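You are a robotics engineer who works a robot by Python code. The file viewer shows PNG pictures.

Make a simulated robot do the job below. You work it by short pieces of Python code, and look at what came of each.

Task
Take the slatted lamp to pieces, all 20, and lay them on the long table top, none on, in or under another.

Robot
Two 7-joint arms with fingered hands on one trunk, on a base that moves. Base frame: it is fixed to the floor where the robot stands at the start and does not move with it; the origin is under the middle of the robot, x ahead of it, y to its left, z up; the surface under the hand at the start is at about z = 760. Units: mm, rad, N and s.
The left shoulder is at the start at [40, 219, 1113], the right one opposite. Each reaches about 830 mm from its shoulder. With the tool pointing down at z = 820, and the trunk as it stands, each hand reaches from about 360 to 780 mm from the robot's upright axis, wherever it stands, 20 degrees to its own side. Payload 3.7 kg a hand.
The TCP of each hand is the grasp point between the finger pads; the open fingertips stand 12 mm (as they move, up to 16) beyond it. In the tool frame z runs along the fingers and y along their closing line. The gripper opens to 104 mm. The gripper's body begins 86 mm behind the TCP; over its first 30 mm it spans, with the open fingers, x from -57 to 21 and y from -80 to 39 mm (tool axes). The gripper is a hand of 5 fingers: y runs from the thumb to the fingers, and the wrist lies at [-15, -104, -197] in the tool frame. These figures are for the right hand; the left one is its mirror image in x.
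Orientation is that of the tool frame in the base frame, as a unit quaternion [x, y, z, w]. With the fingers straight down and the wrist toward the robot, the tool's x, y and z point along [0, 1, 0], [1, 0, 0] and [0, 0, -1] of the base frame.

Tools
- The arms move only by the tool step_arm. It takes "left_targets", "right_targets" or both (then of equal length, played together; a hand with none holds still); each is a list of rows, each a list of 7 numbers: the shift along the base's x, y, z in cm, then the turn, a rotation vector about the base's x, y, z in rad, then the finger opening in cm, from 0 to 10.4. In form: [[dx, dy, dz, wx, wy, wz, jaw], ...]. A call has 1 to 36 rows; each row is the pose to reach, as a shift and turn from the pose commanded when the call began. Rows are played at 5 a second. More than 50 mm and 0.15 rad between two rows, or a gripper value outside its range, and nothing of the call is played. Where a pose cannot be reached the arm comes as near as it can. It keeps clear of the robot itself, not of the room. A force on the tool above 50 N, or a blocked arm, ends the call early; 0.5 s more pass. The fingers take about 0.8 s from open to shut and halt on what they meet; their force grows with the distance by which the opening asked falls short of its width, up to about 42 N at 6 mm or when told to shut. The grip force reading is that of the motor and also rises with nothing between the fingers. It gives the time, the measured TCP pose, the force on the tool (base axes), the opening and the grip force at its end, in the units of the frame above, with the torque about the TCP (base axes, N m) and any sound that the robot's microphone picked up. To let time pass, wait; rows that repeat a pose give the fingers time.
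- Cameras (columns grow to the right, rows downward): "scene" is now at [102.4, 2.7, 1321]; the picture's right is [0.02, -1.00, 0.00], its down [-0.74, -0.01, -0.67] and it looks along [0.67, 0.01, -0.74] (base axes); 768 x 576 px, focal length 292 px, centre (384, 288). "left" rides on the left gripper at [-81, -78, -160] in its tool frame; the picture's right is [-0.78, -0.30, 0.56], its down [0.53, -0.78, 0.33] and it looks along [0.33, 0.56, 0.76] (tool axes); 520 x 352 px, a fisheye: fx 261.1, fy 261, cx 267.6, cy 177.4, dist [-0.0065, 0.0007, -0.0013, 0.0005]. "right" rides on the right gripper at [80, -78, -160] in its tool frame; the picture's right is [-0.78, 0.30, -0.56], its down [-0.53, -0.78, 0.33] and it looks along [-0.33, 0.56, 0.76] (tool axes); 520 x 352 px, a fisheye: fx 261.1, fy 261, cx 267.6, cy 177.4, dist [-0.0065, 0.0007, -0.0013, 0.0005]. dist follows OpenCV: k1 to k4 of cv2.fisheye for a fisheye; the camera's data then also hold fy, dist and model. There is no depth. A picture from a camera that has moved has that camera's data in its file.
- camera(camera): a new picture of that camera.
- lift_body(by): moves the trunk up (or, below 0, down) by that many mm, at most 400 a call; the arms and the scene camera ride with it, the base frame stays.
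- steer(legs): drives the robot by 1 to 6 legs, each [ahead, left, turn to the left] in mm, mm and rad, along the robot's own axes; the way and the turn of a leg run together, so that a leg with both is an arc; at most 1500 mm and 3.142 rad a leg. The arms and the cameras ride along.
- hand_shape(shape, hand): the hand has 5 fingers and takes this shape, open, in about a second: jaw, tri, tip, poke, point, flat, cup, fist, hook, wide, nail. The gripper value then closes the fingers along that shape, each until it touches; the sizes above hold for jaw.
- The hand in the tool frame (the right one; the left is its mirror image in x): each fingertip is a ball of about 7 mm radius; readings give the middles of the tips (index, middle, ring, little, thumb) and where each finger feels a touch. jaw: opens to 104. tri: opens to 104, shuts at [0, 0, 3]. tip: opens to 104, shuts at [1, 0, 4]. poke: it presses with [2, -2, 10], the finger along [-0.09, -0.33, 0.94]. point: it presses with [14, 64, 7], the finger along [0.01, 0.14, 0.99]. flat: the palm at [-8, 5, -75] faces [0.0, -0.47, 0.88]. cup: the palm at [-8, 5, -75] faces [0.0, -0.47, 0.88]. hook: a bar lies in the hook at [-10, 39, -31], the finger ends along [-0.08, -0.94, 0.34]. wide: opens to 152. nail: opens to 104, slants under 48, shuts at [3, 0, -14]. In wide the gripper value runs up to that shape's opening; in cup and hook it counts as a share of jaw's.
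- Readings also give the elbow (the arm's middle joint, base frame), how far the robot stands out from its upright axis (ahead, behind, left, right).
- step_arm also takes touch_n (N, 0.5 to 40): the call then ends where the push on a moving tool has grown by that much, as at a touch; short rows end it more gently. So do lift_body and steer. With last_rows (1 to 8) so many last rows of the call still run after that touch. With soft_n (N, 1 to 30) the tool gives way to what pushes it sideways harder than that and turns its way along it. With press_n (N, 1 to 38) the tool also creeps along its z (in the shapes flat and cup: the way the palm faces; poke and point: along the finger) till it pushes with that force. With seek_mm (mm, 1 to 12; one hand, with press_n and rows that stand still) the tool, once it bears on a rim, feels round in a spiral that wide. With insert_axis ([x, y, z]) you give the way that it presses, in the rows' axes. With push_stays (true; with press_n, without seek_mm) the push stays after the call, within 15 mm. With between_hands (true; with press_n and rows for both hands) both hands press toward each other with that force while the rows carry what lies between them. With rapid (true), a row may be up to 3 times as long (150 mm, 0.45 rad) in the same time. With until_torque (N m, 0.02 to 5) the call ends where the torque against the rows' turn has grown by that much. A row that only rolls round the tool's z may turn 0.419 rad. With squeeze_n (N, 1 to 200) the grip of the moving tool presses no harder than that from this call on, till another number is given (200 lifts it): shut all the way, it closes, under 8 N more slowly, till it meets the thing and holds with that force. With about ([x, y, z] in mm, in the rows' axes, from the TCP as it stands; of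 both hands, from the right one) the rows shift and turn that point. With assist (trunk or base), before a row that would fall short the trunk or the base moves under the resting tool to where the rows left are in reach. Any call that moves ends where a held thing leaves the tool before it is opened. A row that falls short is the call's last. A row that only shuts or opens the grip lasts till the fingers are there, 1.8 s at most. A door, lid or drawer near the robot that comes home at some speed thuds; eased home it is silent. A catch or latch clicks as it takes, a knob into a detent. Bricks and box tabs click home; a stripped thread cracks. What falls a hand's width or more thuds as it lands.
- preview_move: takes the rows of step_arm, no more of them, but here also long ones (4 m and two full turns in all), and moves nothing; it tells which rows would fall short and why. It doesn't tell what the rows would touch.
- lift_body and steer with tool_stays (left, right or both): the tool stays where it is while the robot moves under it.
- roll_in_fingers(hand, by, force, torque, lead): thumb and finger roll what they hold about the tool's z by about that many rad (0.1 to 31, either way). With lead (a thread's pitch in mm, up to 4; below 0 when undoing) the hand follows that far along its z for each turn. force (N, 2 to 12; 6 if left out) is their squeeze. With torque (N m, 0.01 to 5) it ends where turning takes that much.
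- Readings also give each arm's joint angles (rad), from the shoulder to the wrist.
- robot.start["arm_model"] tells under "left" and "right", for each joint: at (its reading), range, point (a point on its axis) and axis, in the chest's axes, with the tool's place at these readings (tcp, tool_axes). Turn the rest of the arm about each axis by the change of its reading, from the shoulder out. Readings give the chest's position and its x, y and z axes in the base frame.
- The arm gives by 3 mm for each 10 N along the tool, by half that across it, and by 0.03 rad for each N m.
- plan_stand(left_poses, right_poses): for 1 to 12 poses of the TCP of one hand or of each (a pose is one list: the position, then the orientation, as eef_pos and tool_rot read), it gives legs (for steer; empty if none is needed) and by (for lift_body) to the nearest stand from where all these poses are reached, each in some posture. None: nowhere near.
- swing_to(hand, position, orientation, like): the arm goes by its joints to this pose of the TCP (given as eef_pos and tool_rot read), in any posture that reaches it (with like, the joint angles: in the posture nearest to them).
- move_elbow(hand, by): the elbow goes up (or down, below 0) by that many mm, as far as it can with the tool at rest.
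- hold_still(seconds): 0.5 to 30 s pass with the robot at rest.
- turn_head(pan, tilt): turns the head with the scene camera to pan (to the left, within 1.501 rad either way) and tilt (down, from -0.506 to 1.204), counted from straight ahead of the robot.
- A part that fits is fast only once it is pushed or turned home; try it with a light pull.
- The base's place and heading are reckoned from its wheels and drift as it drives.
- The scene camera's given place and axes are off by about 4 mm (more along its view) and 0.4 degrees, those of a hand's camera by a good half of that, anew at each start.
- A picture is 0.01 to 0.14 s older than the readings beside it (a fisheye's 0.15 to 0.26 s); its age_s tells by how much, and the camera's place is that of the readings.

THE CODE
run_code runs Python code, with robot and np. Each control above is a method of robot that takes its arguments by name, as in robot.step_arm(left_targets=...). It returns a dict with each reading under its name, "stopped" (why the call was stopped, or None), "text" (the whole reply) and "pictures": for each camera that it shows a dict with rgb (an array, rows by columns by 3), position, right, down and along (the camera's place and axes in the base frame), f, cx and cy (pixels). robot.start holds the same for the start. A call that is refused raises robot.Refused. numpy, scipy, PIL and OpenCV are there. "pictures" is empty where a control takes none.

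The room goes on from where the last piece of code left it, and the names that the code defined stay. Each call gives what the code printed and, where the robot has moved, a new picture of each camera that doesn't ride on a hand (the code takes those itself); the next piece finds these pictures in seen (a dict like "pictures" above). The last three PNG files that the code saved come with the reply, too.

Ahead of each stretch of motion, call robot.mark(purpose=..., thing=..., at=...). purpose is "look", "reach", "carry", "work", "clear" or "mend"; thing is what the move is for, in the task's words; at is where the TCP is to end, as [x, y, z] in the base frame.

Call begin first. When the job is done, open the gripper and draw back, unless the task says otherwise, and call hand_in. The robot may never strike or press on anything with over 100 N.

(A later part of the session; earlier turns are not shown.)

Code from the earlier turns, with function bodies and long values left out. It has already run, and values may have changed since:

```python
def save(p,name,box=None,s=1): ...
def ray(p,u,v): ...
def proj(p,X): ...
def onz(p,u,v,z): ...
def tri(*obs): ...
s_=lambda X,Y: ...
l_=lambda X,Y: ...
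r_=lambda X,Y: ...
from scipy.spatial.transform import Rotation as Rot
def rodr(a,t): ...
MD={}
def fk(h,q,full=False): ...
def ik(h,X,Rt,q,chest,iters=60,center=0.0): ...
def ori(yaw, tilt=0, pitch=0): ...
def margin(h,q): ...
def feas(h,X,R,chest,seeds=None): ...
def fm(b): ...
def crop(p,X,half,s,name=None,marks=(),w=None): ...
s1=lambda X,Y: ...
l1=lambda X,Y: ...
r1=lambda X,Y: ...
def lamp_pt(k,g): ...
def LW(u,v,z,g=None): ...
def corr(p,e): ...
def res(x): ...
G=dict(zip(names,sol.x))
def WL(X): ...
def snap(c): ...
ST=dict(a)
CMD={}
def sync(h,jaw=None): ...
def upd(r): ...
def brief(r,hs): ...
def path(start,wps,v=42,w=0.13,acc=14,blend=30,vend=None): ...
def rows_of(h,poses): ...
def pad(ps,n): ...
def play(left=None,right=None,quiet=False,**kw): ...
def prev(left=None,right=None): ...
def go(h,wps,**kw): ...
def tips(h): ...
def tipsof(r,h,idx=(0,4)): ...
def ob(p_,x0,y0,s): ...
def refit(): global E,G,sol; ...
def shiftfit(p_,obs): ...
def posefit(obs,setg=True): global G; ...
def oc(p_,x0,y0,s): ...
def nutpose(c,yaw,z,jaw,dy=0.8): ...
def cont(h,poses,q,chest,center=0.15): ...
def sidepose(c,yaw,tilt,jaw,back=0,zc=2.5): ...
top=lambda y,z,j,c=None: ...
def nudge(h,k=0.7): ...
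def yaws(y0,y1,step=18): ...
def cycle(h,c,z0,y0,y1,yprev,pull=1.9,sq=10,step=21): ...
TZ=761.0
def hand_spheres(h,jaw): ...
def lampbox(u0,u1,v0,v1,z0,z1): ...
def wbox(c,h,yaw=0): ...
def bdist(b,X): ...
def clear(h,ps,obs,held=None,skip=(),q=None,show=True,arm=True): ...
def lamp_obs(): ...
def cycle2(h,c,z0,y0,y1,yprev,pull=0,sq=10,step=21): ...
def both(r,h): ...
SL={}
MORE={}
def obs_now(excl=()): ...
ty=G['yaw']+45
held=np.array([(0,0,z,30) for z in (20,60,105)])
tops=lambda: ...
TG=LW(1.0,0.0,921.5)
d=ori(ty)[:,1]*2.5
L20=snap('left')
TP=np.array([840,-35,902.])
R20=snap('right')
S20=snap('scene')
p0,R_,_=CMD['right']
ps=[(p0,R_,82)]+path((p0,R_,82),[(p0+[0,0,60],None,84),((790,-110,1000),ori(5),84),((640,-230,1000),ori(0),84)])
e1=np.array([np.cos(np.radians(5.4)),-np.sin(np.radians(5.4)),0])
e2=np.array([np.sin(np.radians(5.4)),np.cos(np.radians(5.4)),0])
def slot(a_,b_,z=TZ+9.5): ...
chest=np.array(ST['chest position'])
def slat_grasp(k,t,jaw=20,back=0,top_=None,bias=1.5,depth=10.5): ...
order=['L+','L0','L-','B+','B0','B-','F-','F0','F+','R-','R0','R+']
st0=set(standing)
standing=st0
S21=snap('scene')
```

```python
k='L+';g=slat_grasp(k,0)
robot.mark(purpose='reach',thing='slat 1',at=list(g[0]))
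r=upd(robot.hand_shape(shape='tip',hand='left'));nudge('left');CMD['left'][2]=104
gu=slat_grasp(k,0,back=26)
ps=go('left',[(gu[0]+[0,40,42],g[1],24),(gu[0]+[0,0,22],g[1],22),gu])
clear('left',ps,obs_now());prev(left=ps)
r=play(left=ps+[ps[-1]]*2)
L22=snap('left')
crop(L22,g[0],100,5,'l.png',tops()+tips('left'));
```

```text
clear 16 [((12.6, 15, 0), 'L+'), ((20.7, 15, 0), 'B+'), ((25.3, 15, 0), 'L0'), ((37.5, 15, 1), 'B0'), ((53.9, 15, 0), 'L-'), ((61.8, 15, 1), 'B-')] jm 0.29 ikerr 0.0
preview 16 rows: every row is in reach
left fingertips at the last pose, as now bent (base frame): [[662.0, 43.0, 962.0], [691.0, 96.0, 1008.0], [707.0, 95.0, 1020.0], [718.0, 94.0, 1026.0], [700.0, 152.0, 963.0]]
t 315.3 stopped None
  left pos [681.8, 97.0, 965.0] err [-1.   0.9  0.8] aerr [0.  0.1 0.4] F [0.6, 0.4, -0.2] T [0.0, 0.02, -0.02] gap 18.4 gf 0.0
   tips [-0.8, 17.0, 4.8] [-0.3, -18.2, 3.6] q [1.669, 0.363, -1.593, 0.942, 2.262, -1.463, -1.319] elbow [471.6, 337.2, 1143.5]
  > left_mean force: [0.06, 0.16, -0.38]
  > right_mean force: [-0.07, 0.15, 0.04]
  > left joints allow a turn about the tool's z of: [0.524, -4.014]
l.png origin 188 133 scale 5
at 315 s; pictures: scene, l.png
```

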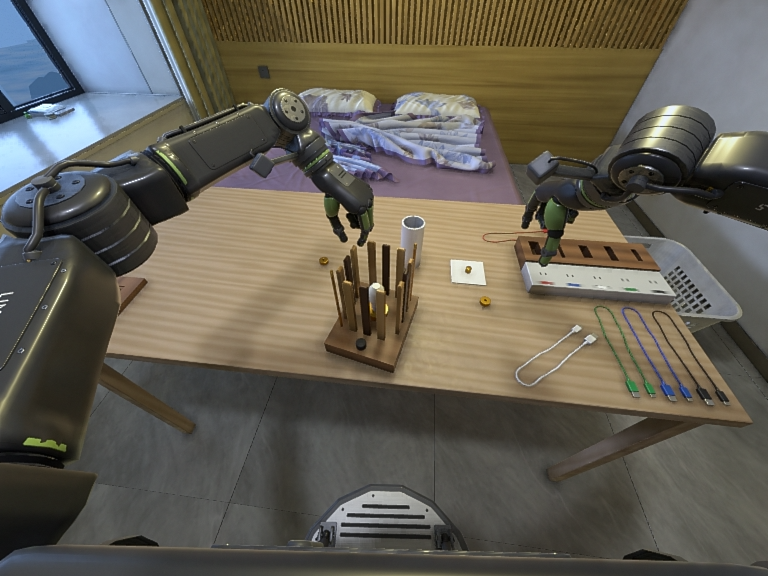

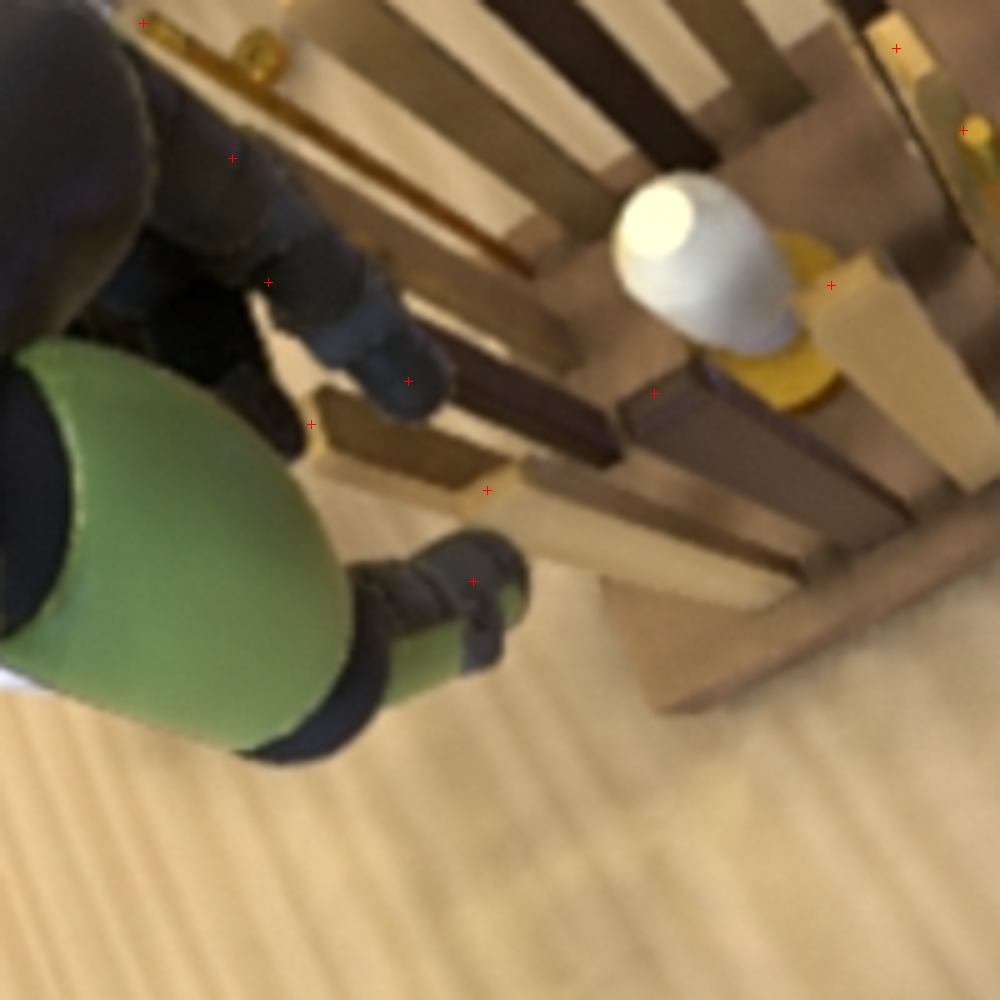

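```python
nudge('left')
OFF=LW(-0.8,0,0)-LW(0,0,0)
g=slat_grasp(k,0);g=(g[0]+OFF,g[1],20)
r=play(left=go('left',[g],v=10),touch_n=3)
if not r['stopped']:
    r=play(left=[(g[0],g[1],0)],squeeze_n=11)
    robot.mark(purpose='carry',thing='slat 1',at=list(slot(235,285)))
    r=play(left=go('left',[(g[0]+[0,0,34],None,0)],v=8),touch_n=4)
L22=snap('left');S22=snap('scene');R22=snap('right')
crop(L22,g[0]+[0,0,-40],100,5,'l.png',tops()+tips('left'));crop(S22,(660,70,890),75,7,'a.png');
```

```text
t 316.8 stopped None
  left pos [682.2, 94.7, 938.6] err [ 0.1 -1.7  0.4] aerr [ 0.   0.2 -0.2] F [-0.5, -0.3, -1.5] T [-0.01, 0.02, 0.01] gap 18.4 gf 0.0
   tips [-0.8, 17.0, 4.8] [-0.3, -18.2, 3.6] q [1.648, 0.36, -1.644, 0.946, 2.286, -1.422, -1.36] elbow [472.8, 336.2, 1133.7]
  > left joints allow a turn about the tool's z of: [0.524, -4.014]
t 318.2 stopped None
  left pos [682.2, 94.8, 938.3] err [ 0.1 -1.6  0.1] aerr [ 0.   0.2 -0.2] F [0.2, 0.2, 0.4] T [-0.01, -0.03, 0.0] gap 1.1 gf 11.5
   tips [-1.2, 6.4, 3.5] [-0.6, -10.4, 2.8] q [1.646, 0.36, -1.642, 0.946, 2.285, -1.421, -1.36] elbow [472.8, 336.2, 1133.7]
  > left_mean force: [0.06, 0.1, 0.21]
  > left_touch: [[-1.1, 2.5, 4.1], -, -, -, [-0.5, -4.8, 3.0]]
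  > right_mean force: [-0.03, 0.15, -0.23]
  > left joints allow a turn about the tool's z of: [0.524, -4.014]
t 320.1 stopped None
  left pos [681.0, 96.2, 972.3] err [-1.1 -0.2  0.1] aerr [ 0.   0.2 -0.2] F [-0.4, 0.1, 0.3] T [0.0, 0.01, 0.02] gap 1.0 gf 10.1
   tips [-0.7, 7.4, 4.9] [0.3, -10.0, 2.9] q [1.693, 0.351, -1.611, 0.927, 2.288, -1.478, -1.326] elbow [472.5, 336.5, 1147.7]
  > left_touch: [[-0.6, 3.2, 3.8], -, -, -, [-0.6, -4.5, 3.1]]
  > left joints allow a turn about the tool's z of: [0.524, -3.84]
l.png origin 214 142 scale 5
a.png origin 291 198 scale 7
at 320 s; pictures: scene, l.png, a.png
```

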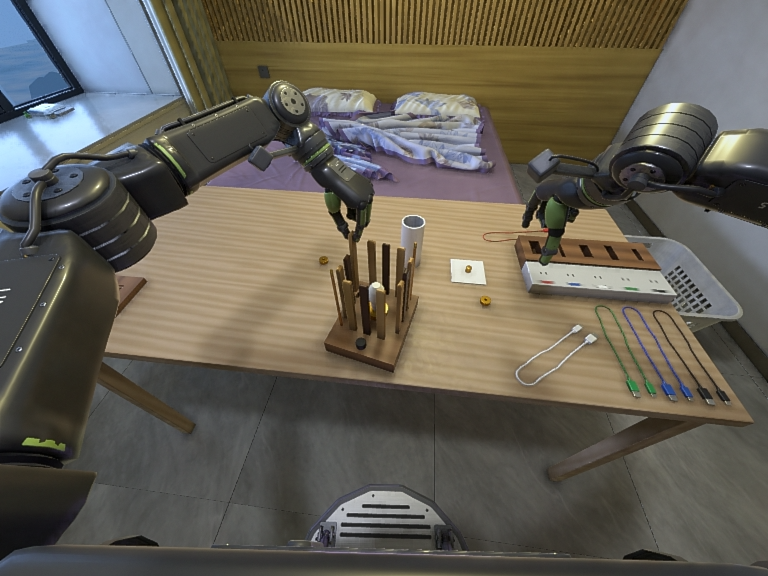

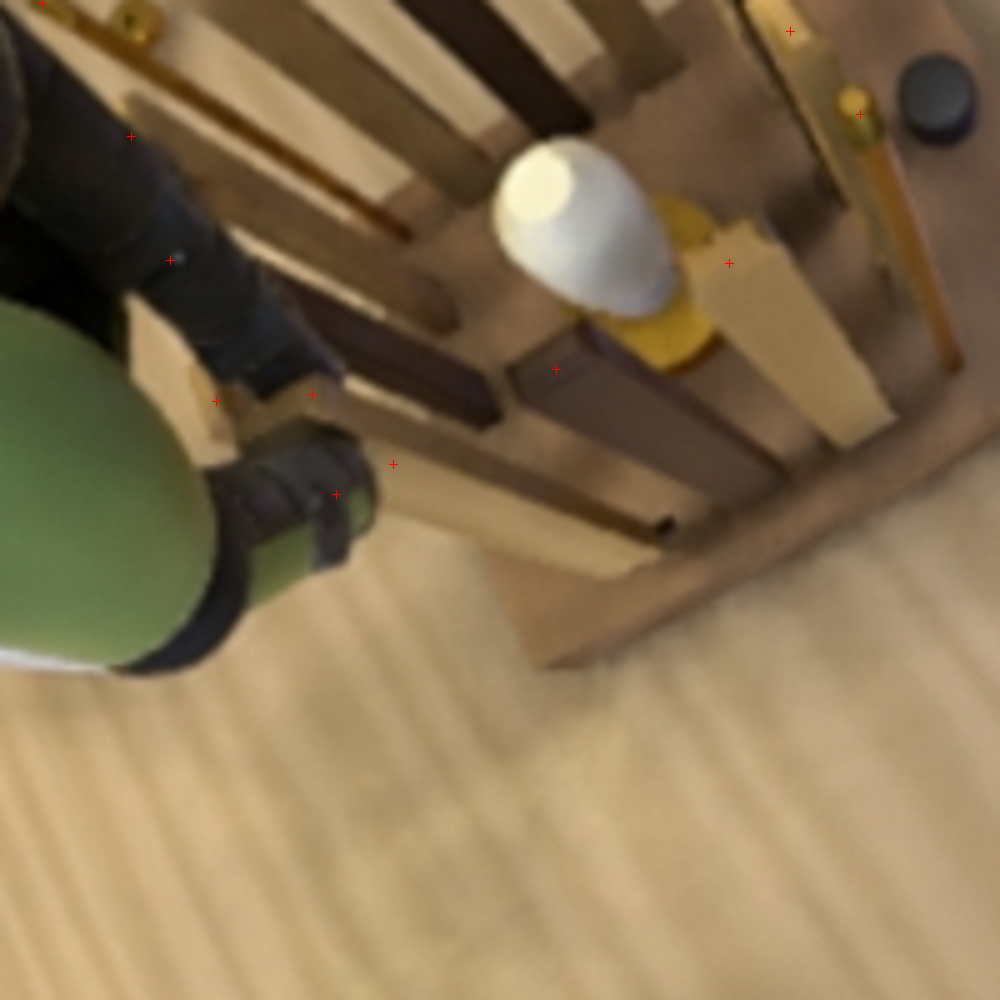

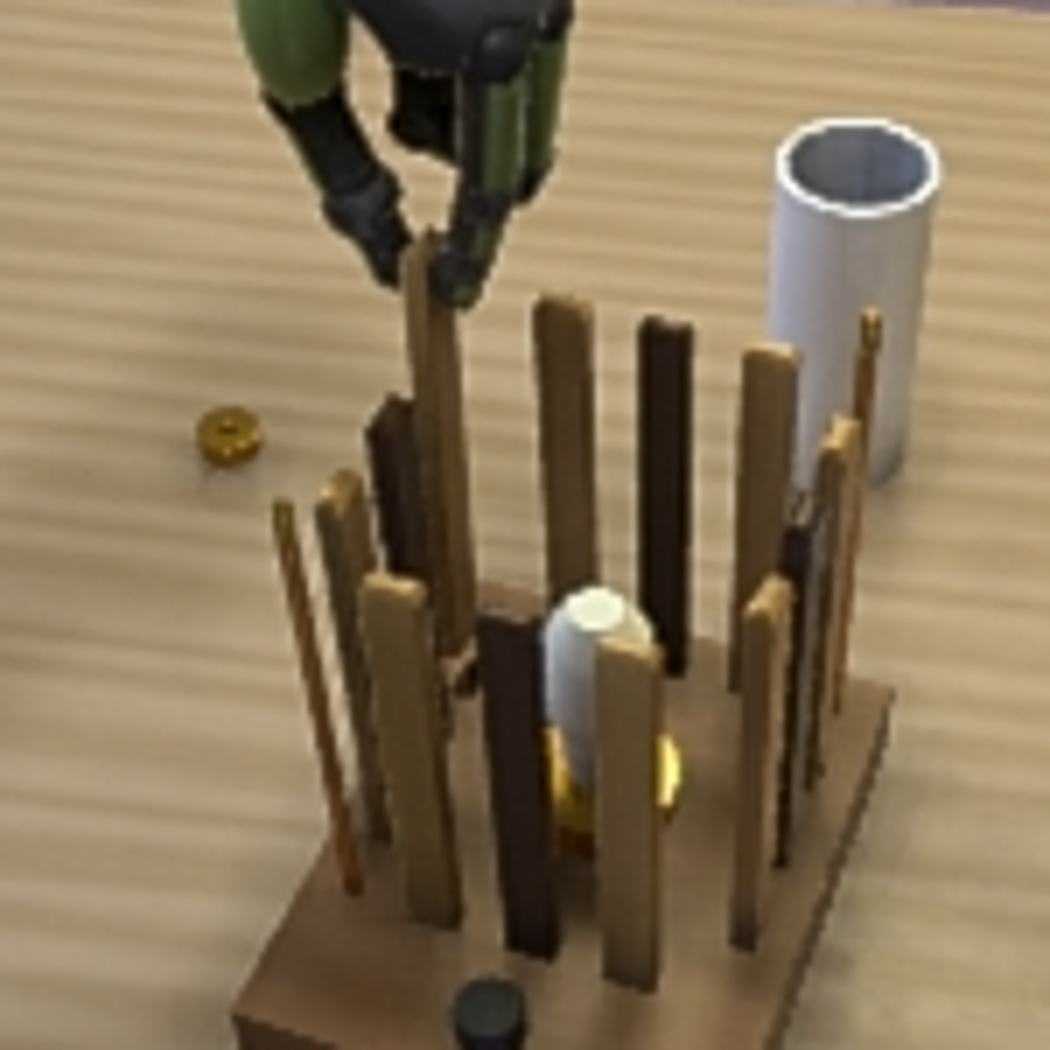

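```python
LS=153.;WS=9.;PSI=-95.4
def held_slat(t0,L=None):
    L=L or LS;t=np.radians(t0);d=np.array([-np.sin(t),0,np.cos(t)]);n=np.array([np.cos(t),0,np.sin(t)])
    return np.array([[*(np.array([0,0,3.2])+d*s-n*1.5),7.5] for s in np.linspace(20,L-6,8)])
def arc_pose(S,th,tilt=45,dz=0,jaw=0,L=None):
    L=L or LS;t=np.radians(th);Fc=np.array([S[0],S[1],TZ])+L*e1
    c=Fc+(-L*np.sin(t)+WS*np.cos(t))*e1+np.array([0,0,L*np.cos(t)+WS*np.sin(t)+dz]);R=ori(PSI,tilt)
    return (c-R[:,2]*3.2,R,jaw)
S=slot(235,287)
p0=CMD['left'][0];vdir=LW(0,1,0)-LW(0,0,0)
A=arc_pose(S,45,dz=14)
ps=go('left',[(p0+vdir*50+[0,0,4],ori(-105,12),0),(A[0]+[-8,-25,30],ori(PSI,42),0),A])
clear('left',ps,obs_now([k]),held=held_slat(0));prev(left=ps+[arc_pose(S,t) for t in (45,60,75,90)])
r=play(left=ps+[ps[-1]]*2)
standing.discard(k)
L23=snap('left');S23=snap('scene')
Rm=Rot.from_quat(ST['left_tool_rot']).as_matrix();Pm=np.array(ST['left_eef_pos'])
mk2=[Pm+Rm@np.array([x,-1,3.2+z]) for x in (-9,6) for z in (-10.5,LS)]
crop(L23,Pm+Rm[:,2]*60,100,5,'l.png',mk2);crop(S23,Pm+Rm[:,2]*60,60,8,'a.png',mk2);
```

```text
clear 9 [((16.0, 8, 'held'), 'table'), ((18.6, 0, 'held'), 'L0'), ((22.4, 0, 'held'), 'base'), ((28.1, 5, 'held'), 'nutA'), ((29.0, 0, 'held'), 'B+'), ((38.0, 0, 'held'), 'sock')] jm 0.53 ikerr 0.0
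preview 13 rows: every row is in reach
left fingertips at the last pose, as now bent (base frame): [[736.0, 256.0, 768.0], [699.0, 269.0, 820.0], [706.0, 271.0, 836.0], [711.0, 271.0, 848.0], [738.0, 273.0, 771.0]]
t 323.0 stopped None
  left pos [786.0, 257.6, 891.1] err [ 0.3 -1.4 -0.7] aerr [-0.  -0.2 -0.3] F [-0.2, -0.9, -0.8] T [-0.02, -0.01, -0.01] gap 1.5 gf 10.6
   tips [-1.3, 7.1, 4.0] [-1.3, -9.6, 3.0] q [1.337, 0.852, -1.422, 1.253, 2.11, -0.709, -1.89] elbow [387.4, 471.4, 1069.1]
  > left_mean force: [0.08, -0.17, -0.14]
  > left_touch: [[-1.4, 3.4, 3.9], -, -, -, [-0.6, -5.4, 3.1]]
  > right_mean force: [-0.16, 0.07, -0.21]
  > left joints allow a turn about the tool's z of: [3.142, -1.745]
l.png origin 208 138 scale 5
a.png origin 241 179 scale 8
at 323 s; pictures: scene, l.png, a.png
```

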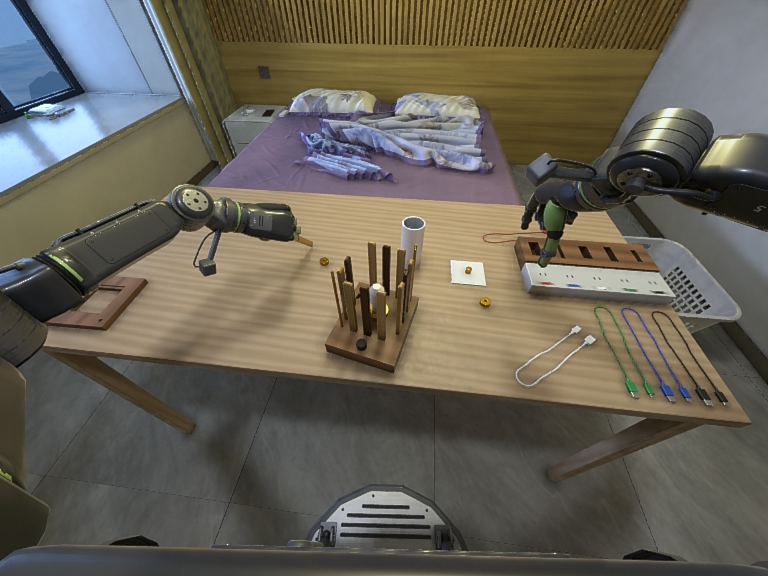

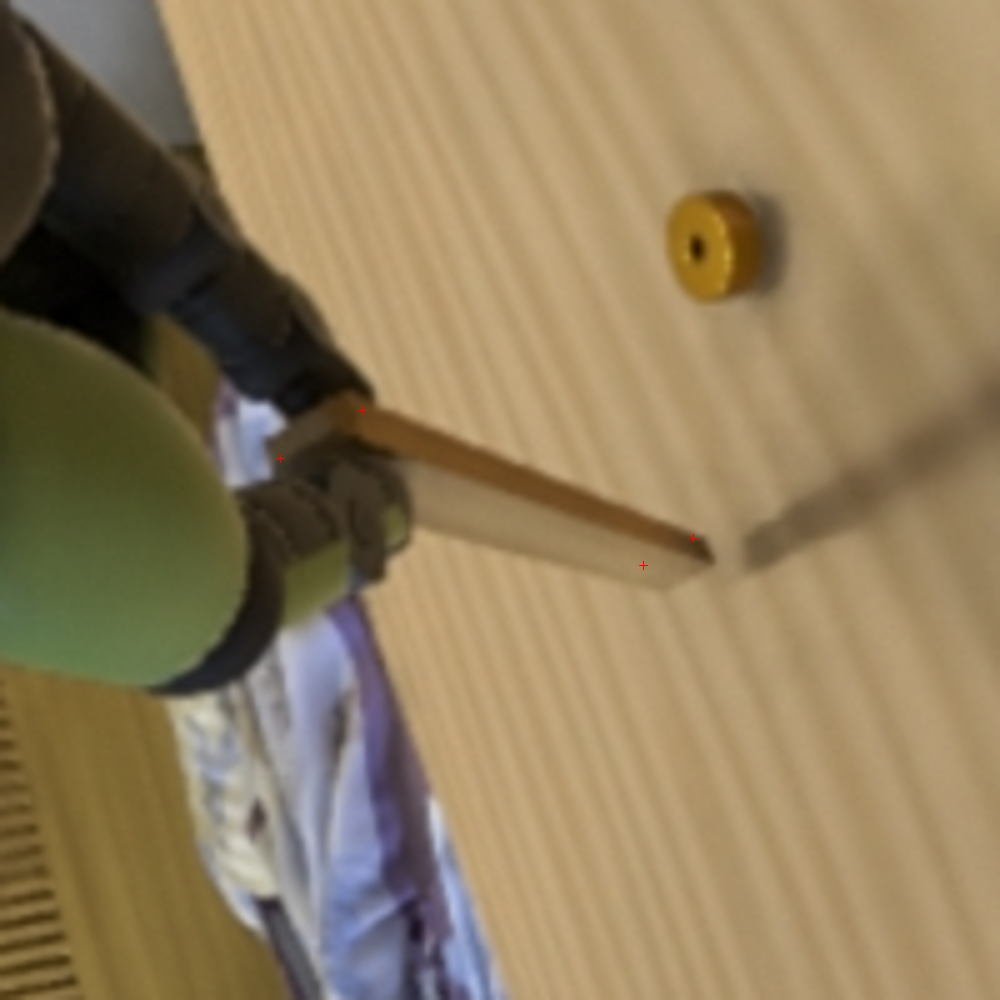

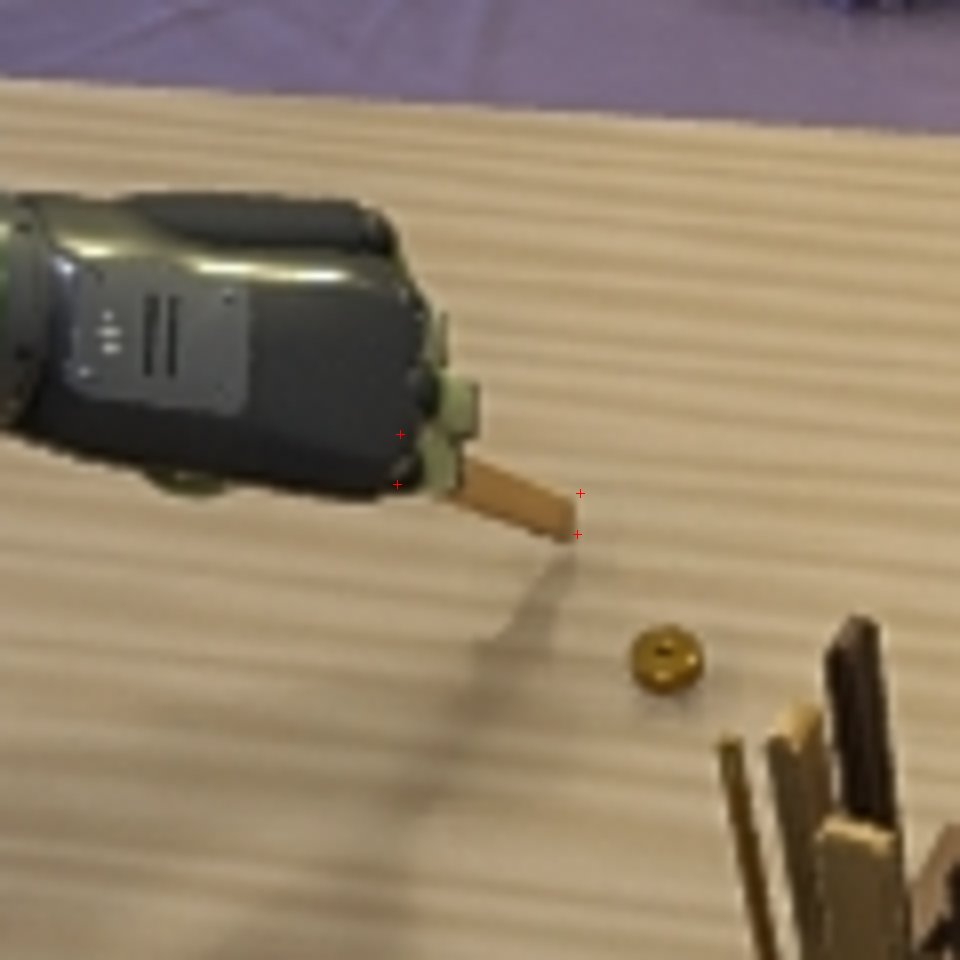

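```python
X,e=tri(oc(L23,208,138,5)(712,552),oc(S23,241,179,8)(570,543));print(X,e,(X-Pm)@Rm)
X,e=tri(oc(L23,208,138,5)(660,583),oc(S23,241,179,8)(577,503));print(X,e,(X-Pm)@Rm)
```

```text
[892.  252.3 769.7] [0.7, 0.7] [-11.51009833  -5.22872441 160.75518056]
[905.4 250.8 778.7] [1.4, 1.4] [  4.37527382  -5.07093499 163.98628783]
at 323 s; pictures: none, as the robot has not moved
```

```python
LS=158.5;nudge('left')
def arc_rows(S,th0,th1=88.5,v=16,lead=True):
    wps=[arc_pose(S,t) for t in np.arange(th0,th1,4)]+[arc_pose(S,th1)]
    return wps
ps=go('left',arc_rows(S,44),v=16,acc=6,blend=4)
r=play(left=ps+[ps[-1]])
L23=snap('left');S23=snap('scene')
Rm=Rot.from_quat(ST['left_tool_rot']).as_matrix();Pm=np.array(ST['left_eef_pos'])
mk2=[S+e1*s_+[0,0,z] for s_ in (-10.5,LS) for z in (-9.5,5.5)]
crop(L23,S+e1*60,100,5,'l.png',mk2);crop(S23,S+e1*60,60,8,'a.png',mk2);
```

```text
t 325.5 stopped None
  left pos [733.2, 263.9, 777.3] err [-1.8  0.1  0.9] aerr [ 0.   0.1 -0.1] F [-0.4, 0.0, 0.4] T [-0.01, -0.03, 0.0] gap 1.6 gf 11.7
   tips [-1.3, 7.1, 4.0] [-1.3, -9.6, 3.0] q [1.065, 0.916, -1.395, 1.349, 2.161, -0.525, -2.079] elbow [354.5, 482.8, 1016.6]
  > left_touch: [[-0.9, 2.7, 3.5], -, -, -, [-1.0, -5.3, 3.2]]
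  > left joints allow a turn about the tool's z of: [3.491, -3.142]
l.png origin 168 157 scale 5
a.png origin 243 208 scale 8
at 326 s; pictures: scene, l.png, a.png
```

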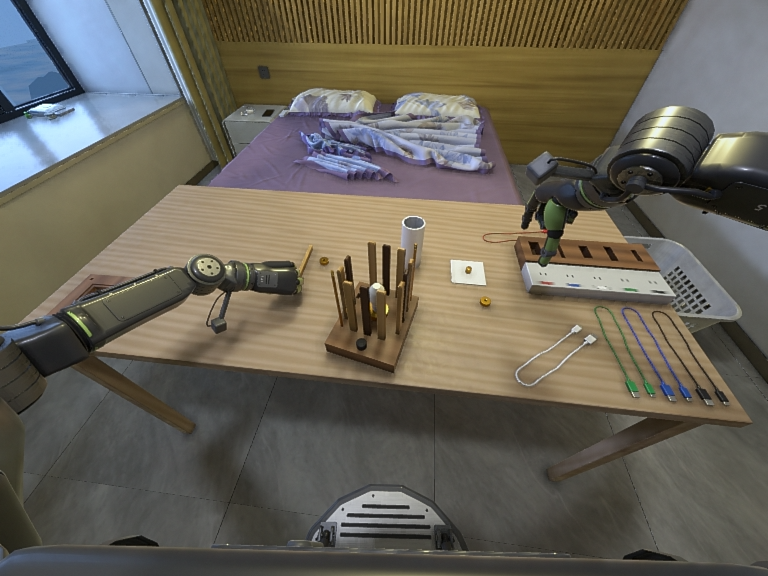

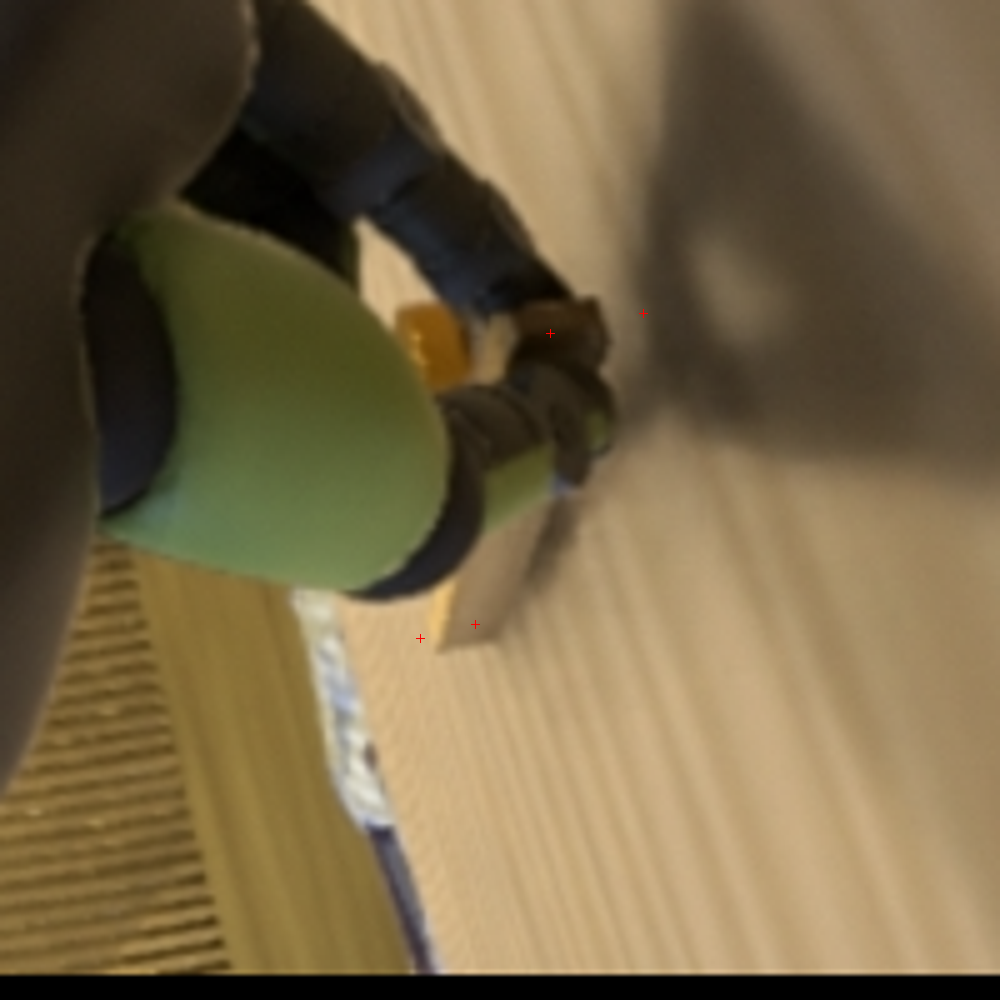

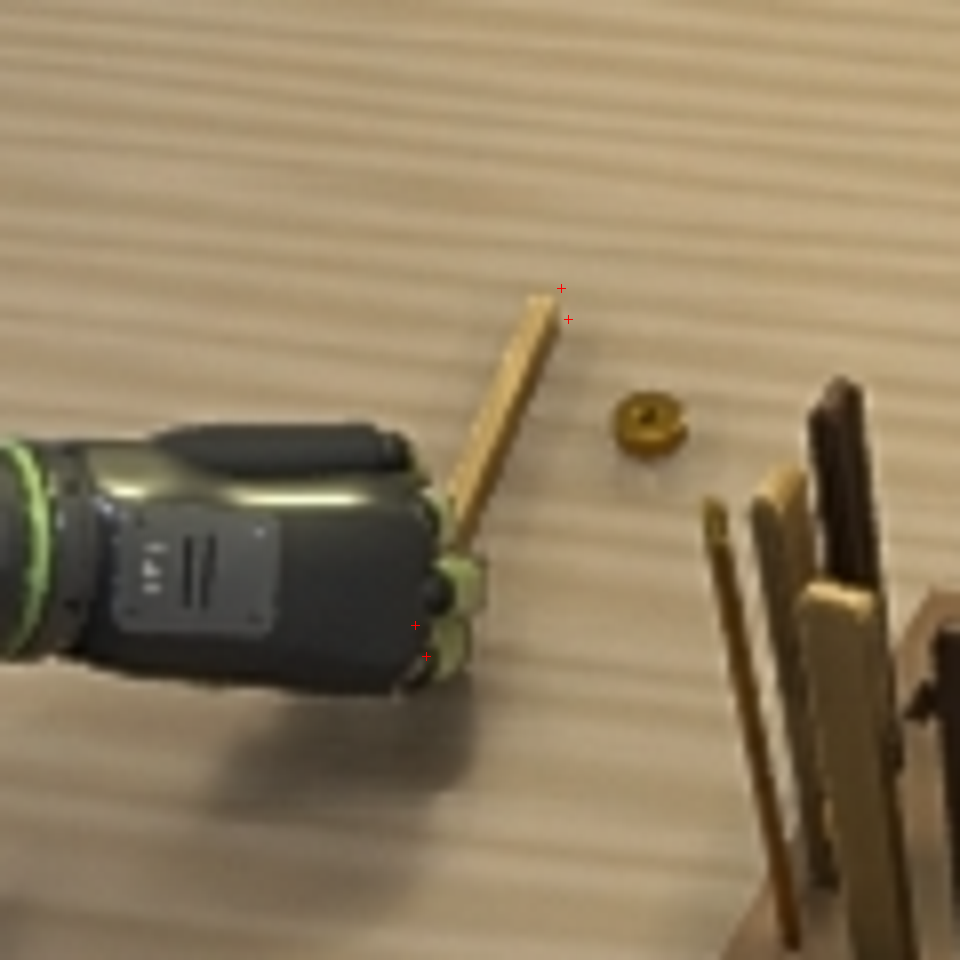

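```python
p0,R_,_=CMD['left']
r=play(left=go('left',[(p0+[0,0,-9],None,0)],v=3),touch_n=2)
p0,R_,_=CMD['left']
robot.mark(purpose='clear',thing='slat 1',at=list(p0+[0,0,40]))
r=play(left=[(p0,R_,19)],quiet=True)
L23=snap('left')
k='L0';g=slat_grasp(k,-8);gu=slat_grasp(k,-8,back=26);gu=(gu[0]+OFF,gu[1],20)
ps=go('left',[(p0+[0,0,40],None,20),((690,200,975),ori(-104,10),20),(gu[0]+[0,0,18],gu[1],20),gu])
clear('left',ps,obs_now());prev(left=ps)
crop(L23,S+e1*60,100,5,'l.png',mk2);
```

```text
t 326.8 stopped stopped in row 3 (left hand): the force on the tool changed by as much as was asked; the commanded pose now lies on the row's line, as far along as the tool got
  left pos [734.5, 263.9, 771.9] err [-0.5  0.1  4.5] aerr [ 0.   0.1 -0.1] F [0.2, 0.2, 1.3] T [0.01, -0.05, 0.03] gap 1.6 gf 11.2
   tips [-1.3, 7.1, 4.0] [-1.3, -9.6, 3.0] q [1.075, 0.913, -1.424, 1.34, 2.197, -0.511, -2.107] elbow [354.3, 484.8, 1017.7]
  > left_touch: [[-1.6, 2.4, 5.4], -, -, -, [-0.8, -5.4, 2.7]]
  > left joints allow a turn about the tool's z of: [3.491, -3.142]
  > stopped in row 3 (left hand): the force on the tool changed by as much as was asked; the commanded pose now lies on the row's line, as far along as the tool got
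clear 11 [((12.6, 10, 4), 'L0'), ((16.1, 0, 0), 'table'), ((24.7, 10, 4), 'L-'), ((47.6, 10, 9), 'B+'), ((51.7, 10, 4), 'rodA'), ((52.0, 10, 0), 'F+')] jm 0.25 ikerr 0.0
preview 11 rows: every row is in reach
left fingertips at the last pose, as now bent (base frame): [[646.0, 91.0, 960.0], [668.0, 105.0, 1014.0], [685.0, 103.0, 1018.0], [697.0, 99.0, 1022.0], [657.0, 125.0, 961.0]]
l.png origin 161 158 scale 5
at 328 s; pictures: scene, l.png
```

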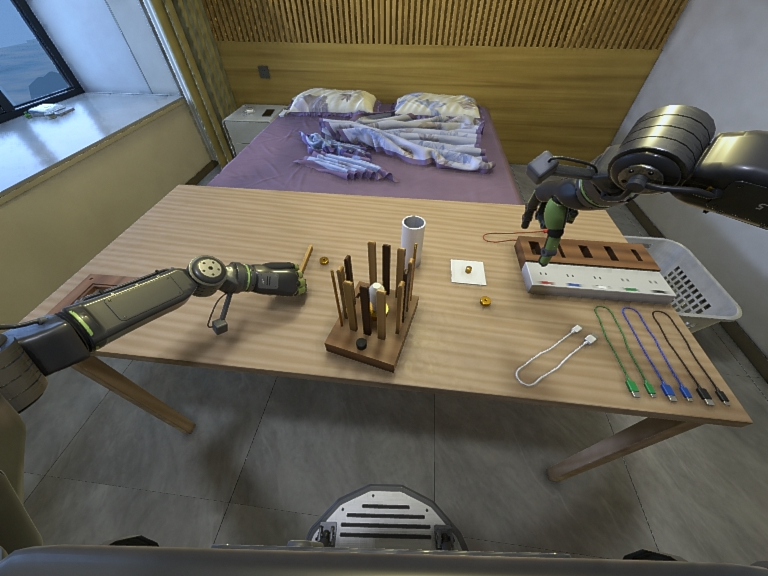

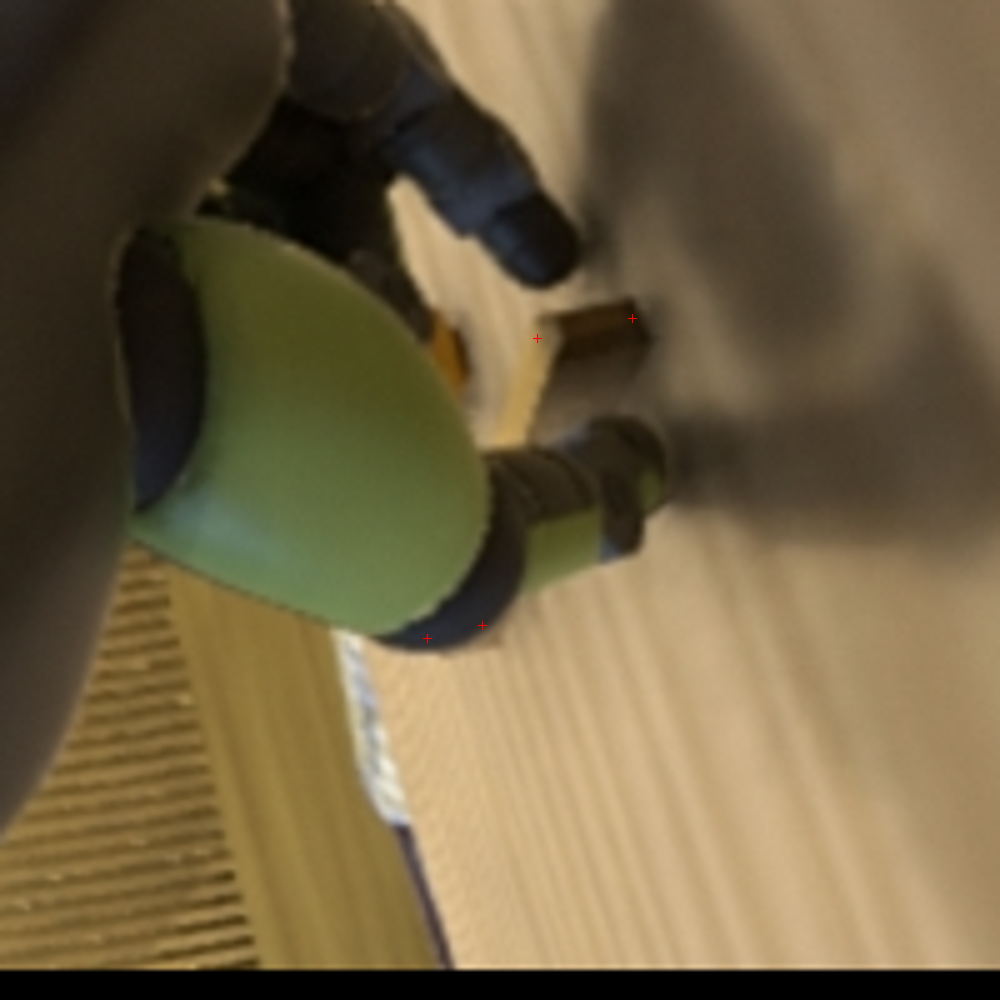

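```python
SLOTS=[(235,287+42*i) for i in range(5)]+[(45,230+42*i) for i in range(7)]
def laid(i):
    MORE['s%d'%i]=wbox(slot(SLOTS[i][0]+74,SLOTS[i][1],TZ+7.5),(85,3.5,7.5),-5.4)
laid(0);nS=1
udir=LW(1,0,0)-LW(0,0,0)
def plan_reach(k,t0,via):
    g=slat_grasp(k,t0);g=(g[0]+OFF,g[1],20);p0=CMD['left'][0]
    wps=[(p0+[0,0,42],None,20)]+[(np.array(v_[0],float),v_[1],20) for v_ in via]+[(g[0]+[0,0,56],g[1],20),(g[0]+[0,0,28],g[1],20,22),(g[0],g[1],20,11)]
    return g,go('left',wps,blend=26,w=0.14)
def plan_carry(g,k,t0,i,lift,via):
    S=slot(*SLOTS[i]);tl=45 if t0<=5 else 55;th0=tl-t0
    A=arc_pose(S,th0,tilt=tl,dz=16)
    wps=[(g[0]+[0,0,20],None,0,12),(g[0]+[0,0,lift],None,0,30)]+[(g[0]+np.array(v_[0],float),v_[1],0) for v_ in via]
    wps+=[(A[0]+[-4,-12,26],A[1],0),A+(26,)]
    ths=list(np.arange(th0-1,86,4))+[88.7]
    wps+=[arc_pose(S,t,tilt=np.interp(t,[th0,80],[tl,45]) if th0<80 else 45)+(16,) for t in ths]
    return S,path((g[0],g[1],0),wps,blend=18,w=0.14)
def check(k,t0,i,via1,lift,via2,pv=True):
    g,p1=plan_reach(k,t0,via1);S,p2=plan_carry(g,k,t0,i,lift,via2)
    _,q=clear('left',p1[2:],obs_now([k]))
    n=next(j for j in range(len(p2)-1,0,-1) if p2[j][0][2]>arc_pose(S,(45 if t0<=5 else 55)-t0,dz=12)[0][2])
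    clear('left',p2[3:n],obs_now([k]),held=held_slat(t0),q=q);clear('left',p2[n:],obs_now([k,'table']),arm=False)
    if pv:prev(left=p1+p2)
    return g,p1,S,p2
def do_slat(k,t0,via1,lift,via2):
    global nS
    i=nS;g,p1,S,p2=check(k,t0,i,via1,lift,via2);name='slat %d'%(i+1)
    robot.mark(purpose='reach',thing=name,at=list(g[0]))
    r=play(left=p1+[(g[0],g[1],0)],squeeze_n=11,quiet=True)
    err=np.array(r['left_eef_pos'])-g[0];t=r.get('left_touch')
    print(k,'grip err',err.round(1),'F',r['left_contact_force'],'touch',t and (t[0],t[4]),'gap',r['left_finger_gap'],'gf',r['left_finger_force'])
    if r['stopped'] or not both(r,'left') or t[0][1]-t[4][1]<5 or np.linalg.norm(r['left_contact_force'])>4:return False
    robot.mark(purpose='carry',thing=name,at=list(p2[-1][0]))
    r=play(left=p2,quiet=True);standing.discard(k);t=r.get('left_touch')
    print('  down',r['left_eef_pos'],'F',r['left_contact_force'],'touch',t and (t[0],t[4]),r['left_joint angles'])
    if r['stopped'] or not both(r,'left'):return False
    p0,R_,_=CMD['left']
    r=upd(robot.step_arm(left_targets=rows_of('left',go('left',[(p0+[0,0,-9],None,0)],v=3)),touch_n=2));sync('left',0)
    print('  touch',r['left_eef_pos'],r['left_contact_force'],(r['stopped'] or 'NO TOUCH')[:40],r['t'])
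    if r['left_eef_pos'][2]>775:return False
    p0,R_,_=CMD['left'];robot.mark(purpose='clear',thing=name,at=list(p0+[0,0,42]))
    play(left=[(p0,R_,20)],quiet=True);laid(i);nS+=1
    return True
def look():
    global S_,L_
    S_=snap('scene');L_=snap('left');crop(S_,(680,250,800),100,4,'a.png',tops(),w=160);save(L_,'l.png',None,2)
ok=do_slat('L0',-8,[((700,215,965),ori(-102,14))],36,[(vdir*50+[0,0,40],ori(-105,6))]);print(ok)
look()
```

```text
clear 12 [((20.7, 11, 0), 'L-'), ((24.0, 11, 10), 'B+'), ((38.5, 11, 12), 'B0'), ((46.4, 11, 0), 'bulb'), ((49.9, 10, 0), 'F+'), ((51.7, 11, 0), 'rodA')] jm 0.27 ikerr 0.0
clear 7 [((23.2, 0, 'held'), 'base'), ((27.3, 5, 'held'), 's0'), ((28.8, 0, 'held'), 'L-'), ((28.9, 4, 'held'), 'nutA'), ((42.3, 5, 'held'), 'table'), ((53.2, 0, 'held'), 'B+')] jm 0.34 ikerr 0.0
clear 10 [((13.6, 9, 1), 's0'), ((101.5, 8, 0), 'nutA'), ((143.4, 9, 3), 'base'), ((154.5, 9, 3), 'L-'), ((157.9, 9, 3), 'rodA'), ((181.0, 9, 3), 'F+')] jm 9 ikerr 0
preview 34 rows: every row is in reach
left fingertips at the last pose, as now bent (base frame): [[740.0, 289.0, 773.0], [709.0, 313.0, 819.0], [716.0, 315.0, 834.0], [720.0, 315.0, 847.0], [742.0, 325.0, 773.0]]
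L0 grip err [ 0.1 -0.4 -0.2] F [0.7, -0.1, 0.0] touch ([-1.5, 4.0, 3.9], [-1.4, -4.0, 2.3]) gap 3.2 gf 11.2
  down [738.8, 306.7, 774.5] F [-0.6, -0.9, 0.1] touch ([-1.8, 4.0, 4.2], [-2.1, -4.1, 3.3]) [1.016, 0.934, -1.309, 1.243, 2.25, -0.627, -2.225]
  touch [737.5, 306.0, 772.2] [0.0, 1.0, 0.5] stopped in row 3 (left hand): the force  339.5
True
a.png origin 134 194 scale 4
at 341 s; pictures: scene, a.png, l.png
```

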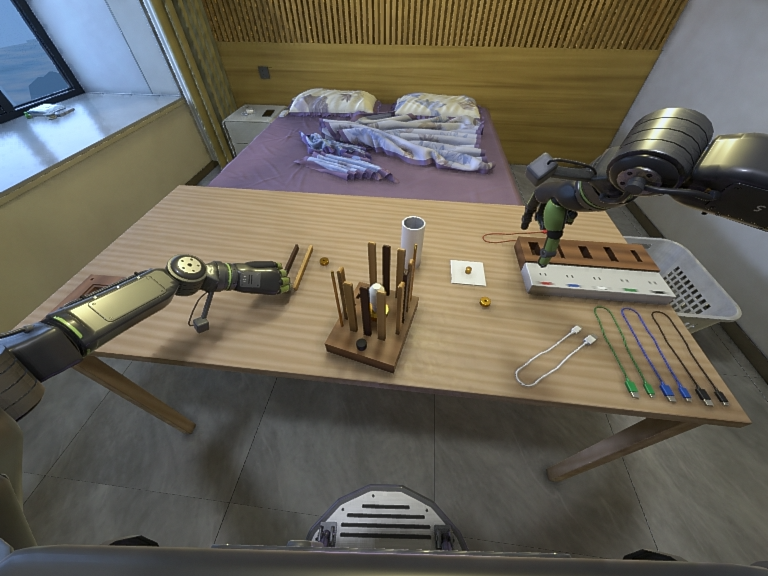

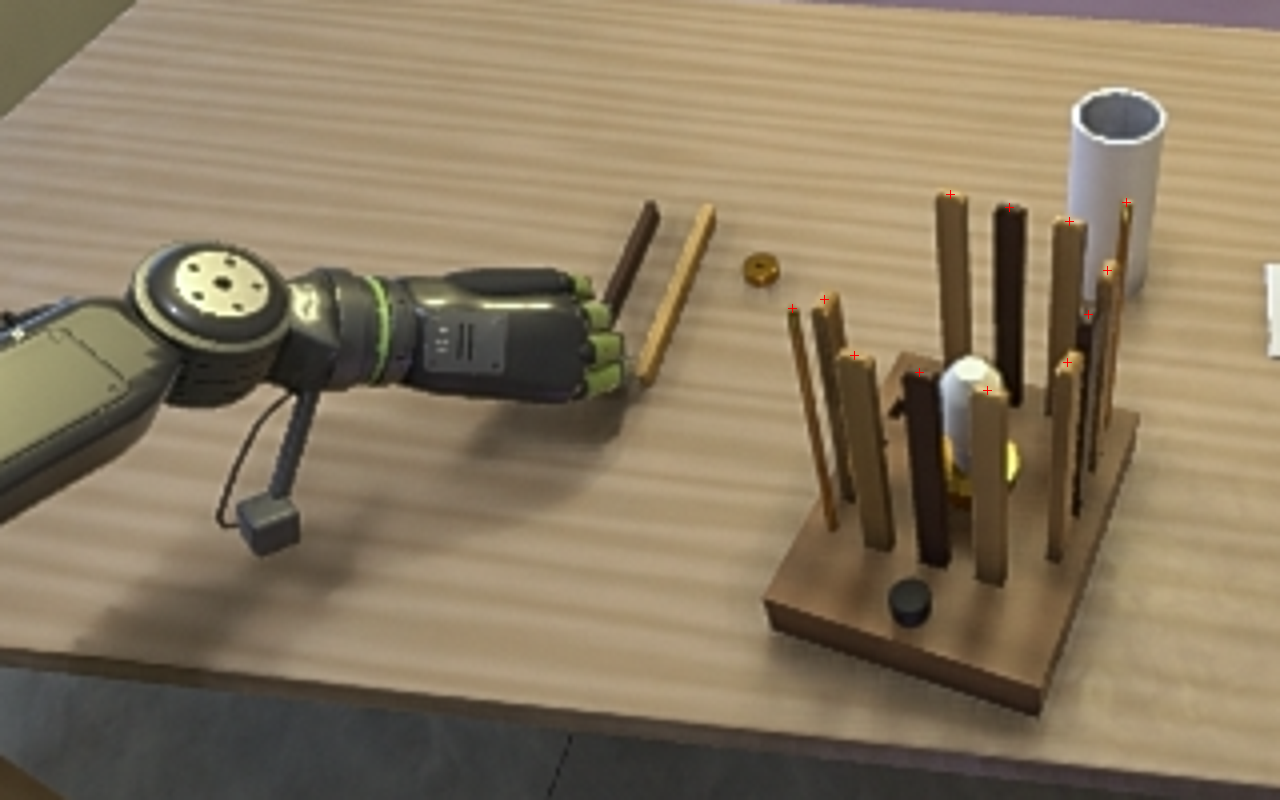

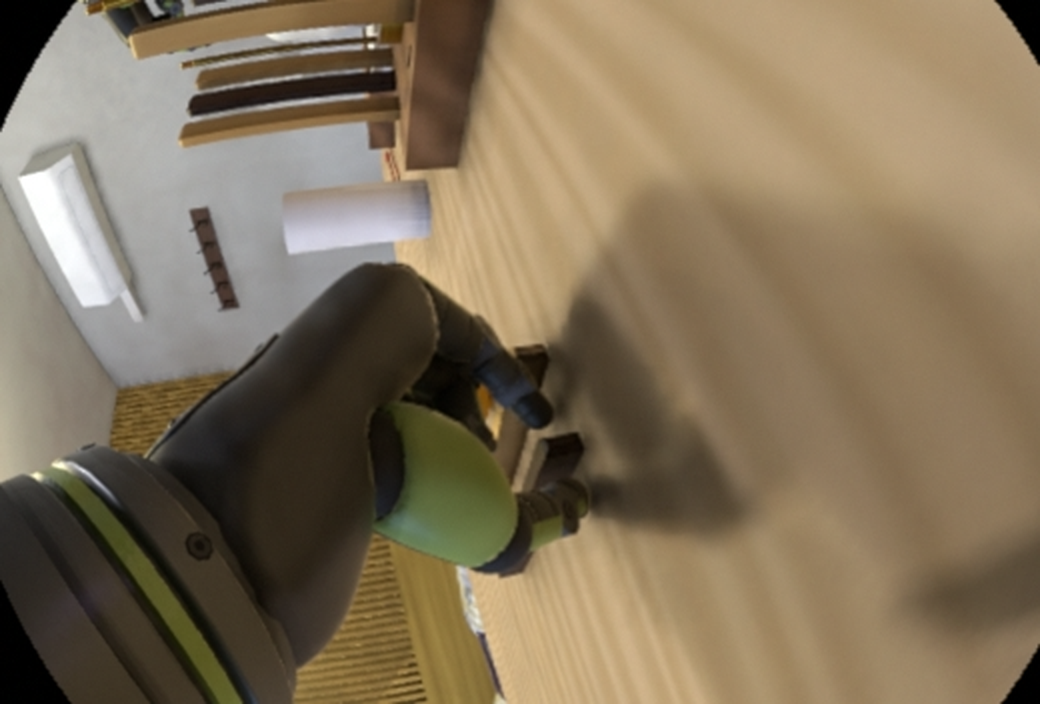

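```python
ok=do_slat('L-',-10,[((685,235,965),ori(-102,14))],36,[(vdir*50+udir*8+[0,0,40],ori(-105,6))]);print(ok)
check('B+',-38,nS,[((720,230,960),ori(-45,-12))],36,[(vdir*55+[0,0,42],ori(-32,-22))]);
look()
```

```text
clear 12 [((18.1, 10, 0), 'F+'), ((21.3, 9, 4), 'rodA'), ((30.7, 11, 1), 'F0'), ((38.2, 11, 10), 'B+'), ((48.0, 11, 0), 'bulb'), ((48.4, 11, 13), 'B0')] jm 0.29 ikerr 0.0
clear 8 [((22.2, 0, 'held'), 'base'), ((26.0, 0, 0), 'rodA'), ((28.0, 6, 'held'), 's1'), ((28.9, 5, 'held'), 's0'), ((37.4, 4, 'held'), 'nutA'), ((38.8, 7, 'held'), 'table')] jm 0.36 ikerr 0.0
clear 9 [((13.6, 8, 1), 's1'), ((48.5, 8, 2), 's0'), ((131.4, 8, 1), 'nutA'), ((183.8, 8, 3), 'base'), ((197.0, 8, 3), 'rodA'), ((199.7, 8, 17), 'frame')] jm 9 ikerr 0
preview 34 rows: every row is in reach
left fingertips at the last pose, as now bent (base frame): [[745.0, 329.0, 773.0], [715.0, 354.0, 817.0], [721.0, 356.0, 835.0], [725.0, 356.0, 848.0], [748.0, 365.0, 774.0]]
L- grip err [ 1.5 -0.3 -0.7] F [0.0, -0.4, -0.1] touch ([-2.6, 3.7, 3.1], [-1.2, -3.5, 2.2]) gap 3.2 gf 11.3
  down [743.6, 345.6, 776.4] F [0.2, -0.2, -0.5] touch ([-3.6, 4.2, 4.3], [-3.6, -4.3, 2.7]) [0.993, 0.939, -1.239, 1.121, 2.304, -0.745, -2.339]
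  touch [744.1, 347.0, 774.9] [1.0, -0.7, 0.4] stopped in row 3 (left hand): the force  352.4
True
clear 19 [((21.1, 17, 0), 'B0'), ((44.8, 0, 4), 's2'), ((47.0, 0, 0), 's1'), ((48.2, 18, 4), 'bulb'), ((51.2, 18, 7), 'rodA'), ((51.8, 18, 0), 'B-')] jm 0.72 ikerr 0.0
clear 14 [((20.9, 0, 'held'), 'base'), ((21.1, 8, 'held'), 's1'), ((22.8, 6, 'held'), 's0'), ((23.8, 10, 'held'), 's2'), ((33.0, 5, 'held'), 'nutA'), ((36.1, 8, 'held'), 'table')] jm 0.77 ikerr 0.0
clear 4 [((13.6, 3, 1), 's2'), ((48.5, 3, 2), 's1'), ((87.9, 3, 2), 's0'), ((165.1, 3, 1), 'nutA'), ((166.8, 3, 17), 'frame'), ((224.3, 3, 3), 'base')] jm 9 ikerr 0
preview 42 rows: every row is in reach
left fingertips at the last pose, as now bent (base frame): [[747.0, 372.0, 771.0], [719.0, 396.0, 815.0], [725.0, 399.0, 832.0], [729.0, 400.0, 844.0], [750.0, 407.0, 773.0]]
a.png origin 134 194 scale 4
at 354 s; pictures: scene, a.png, l.png
```

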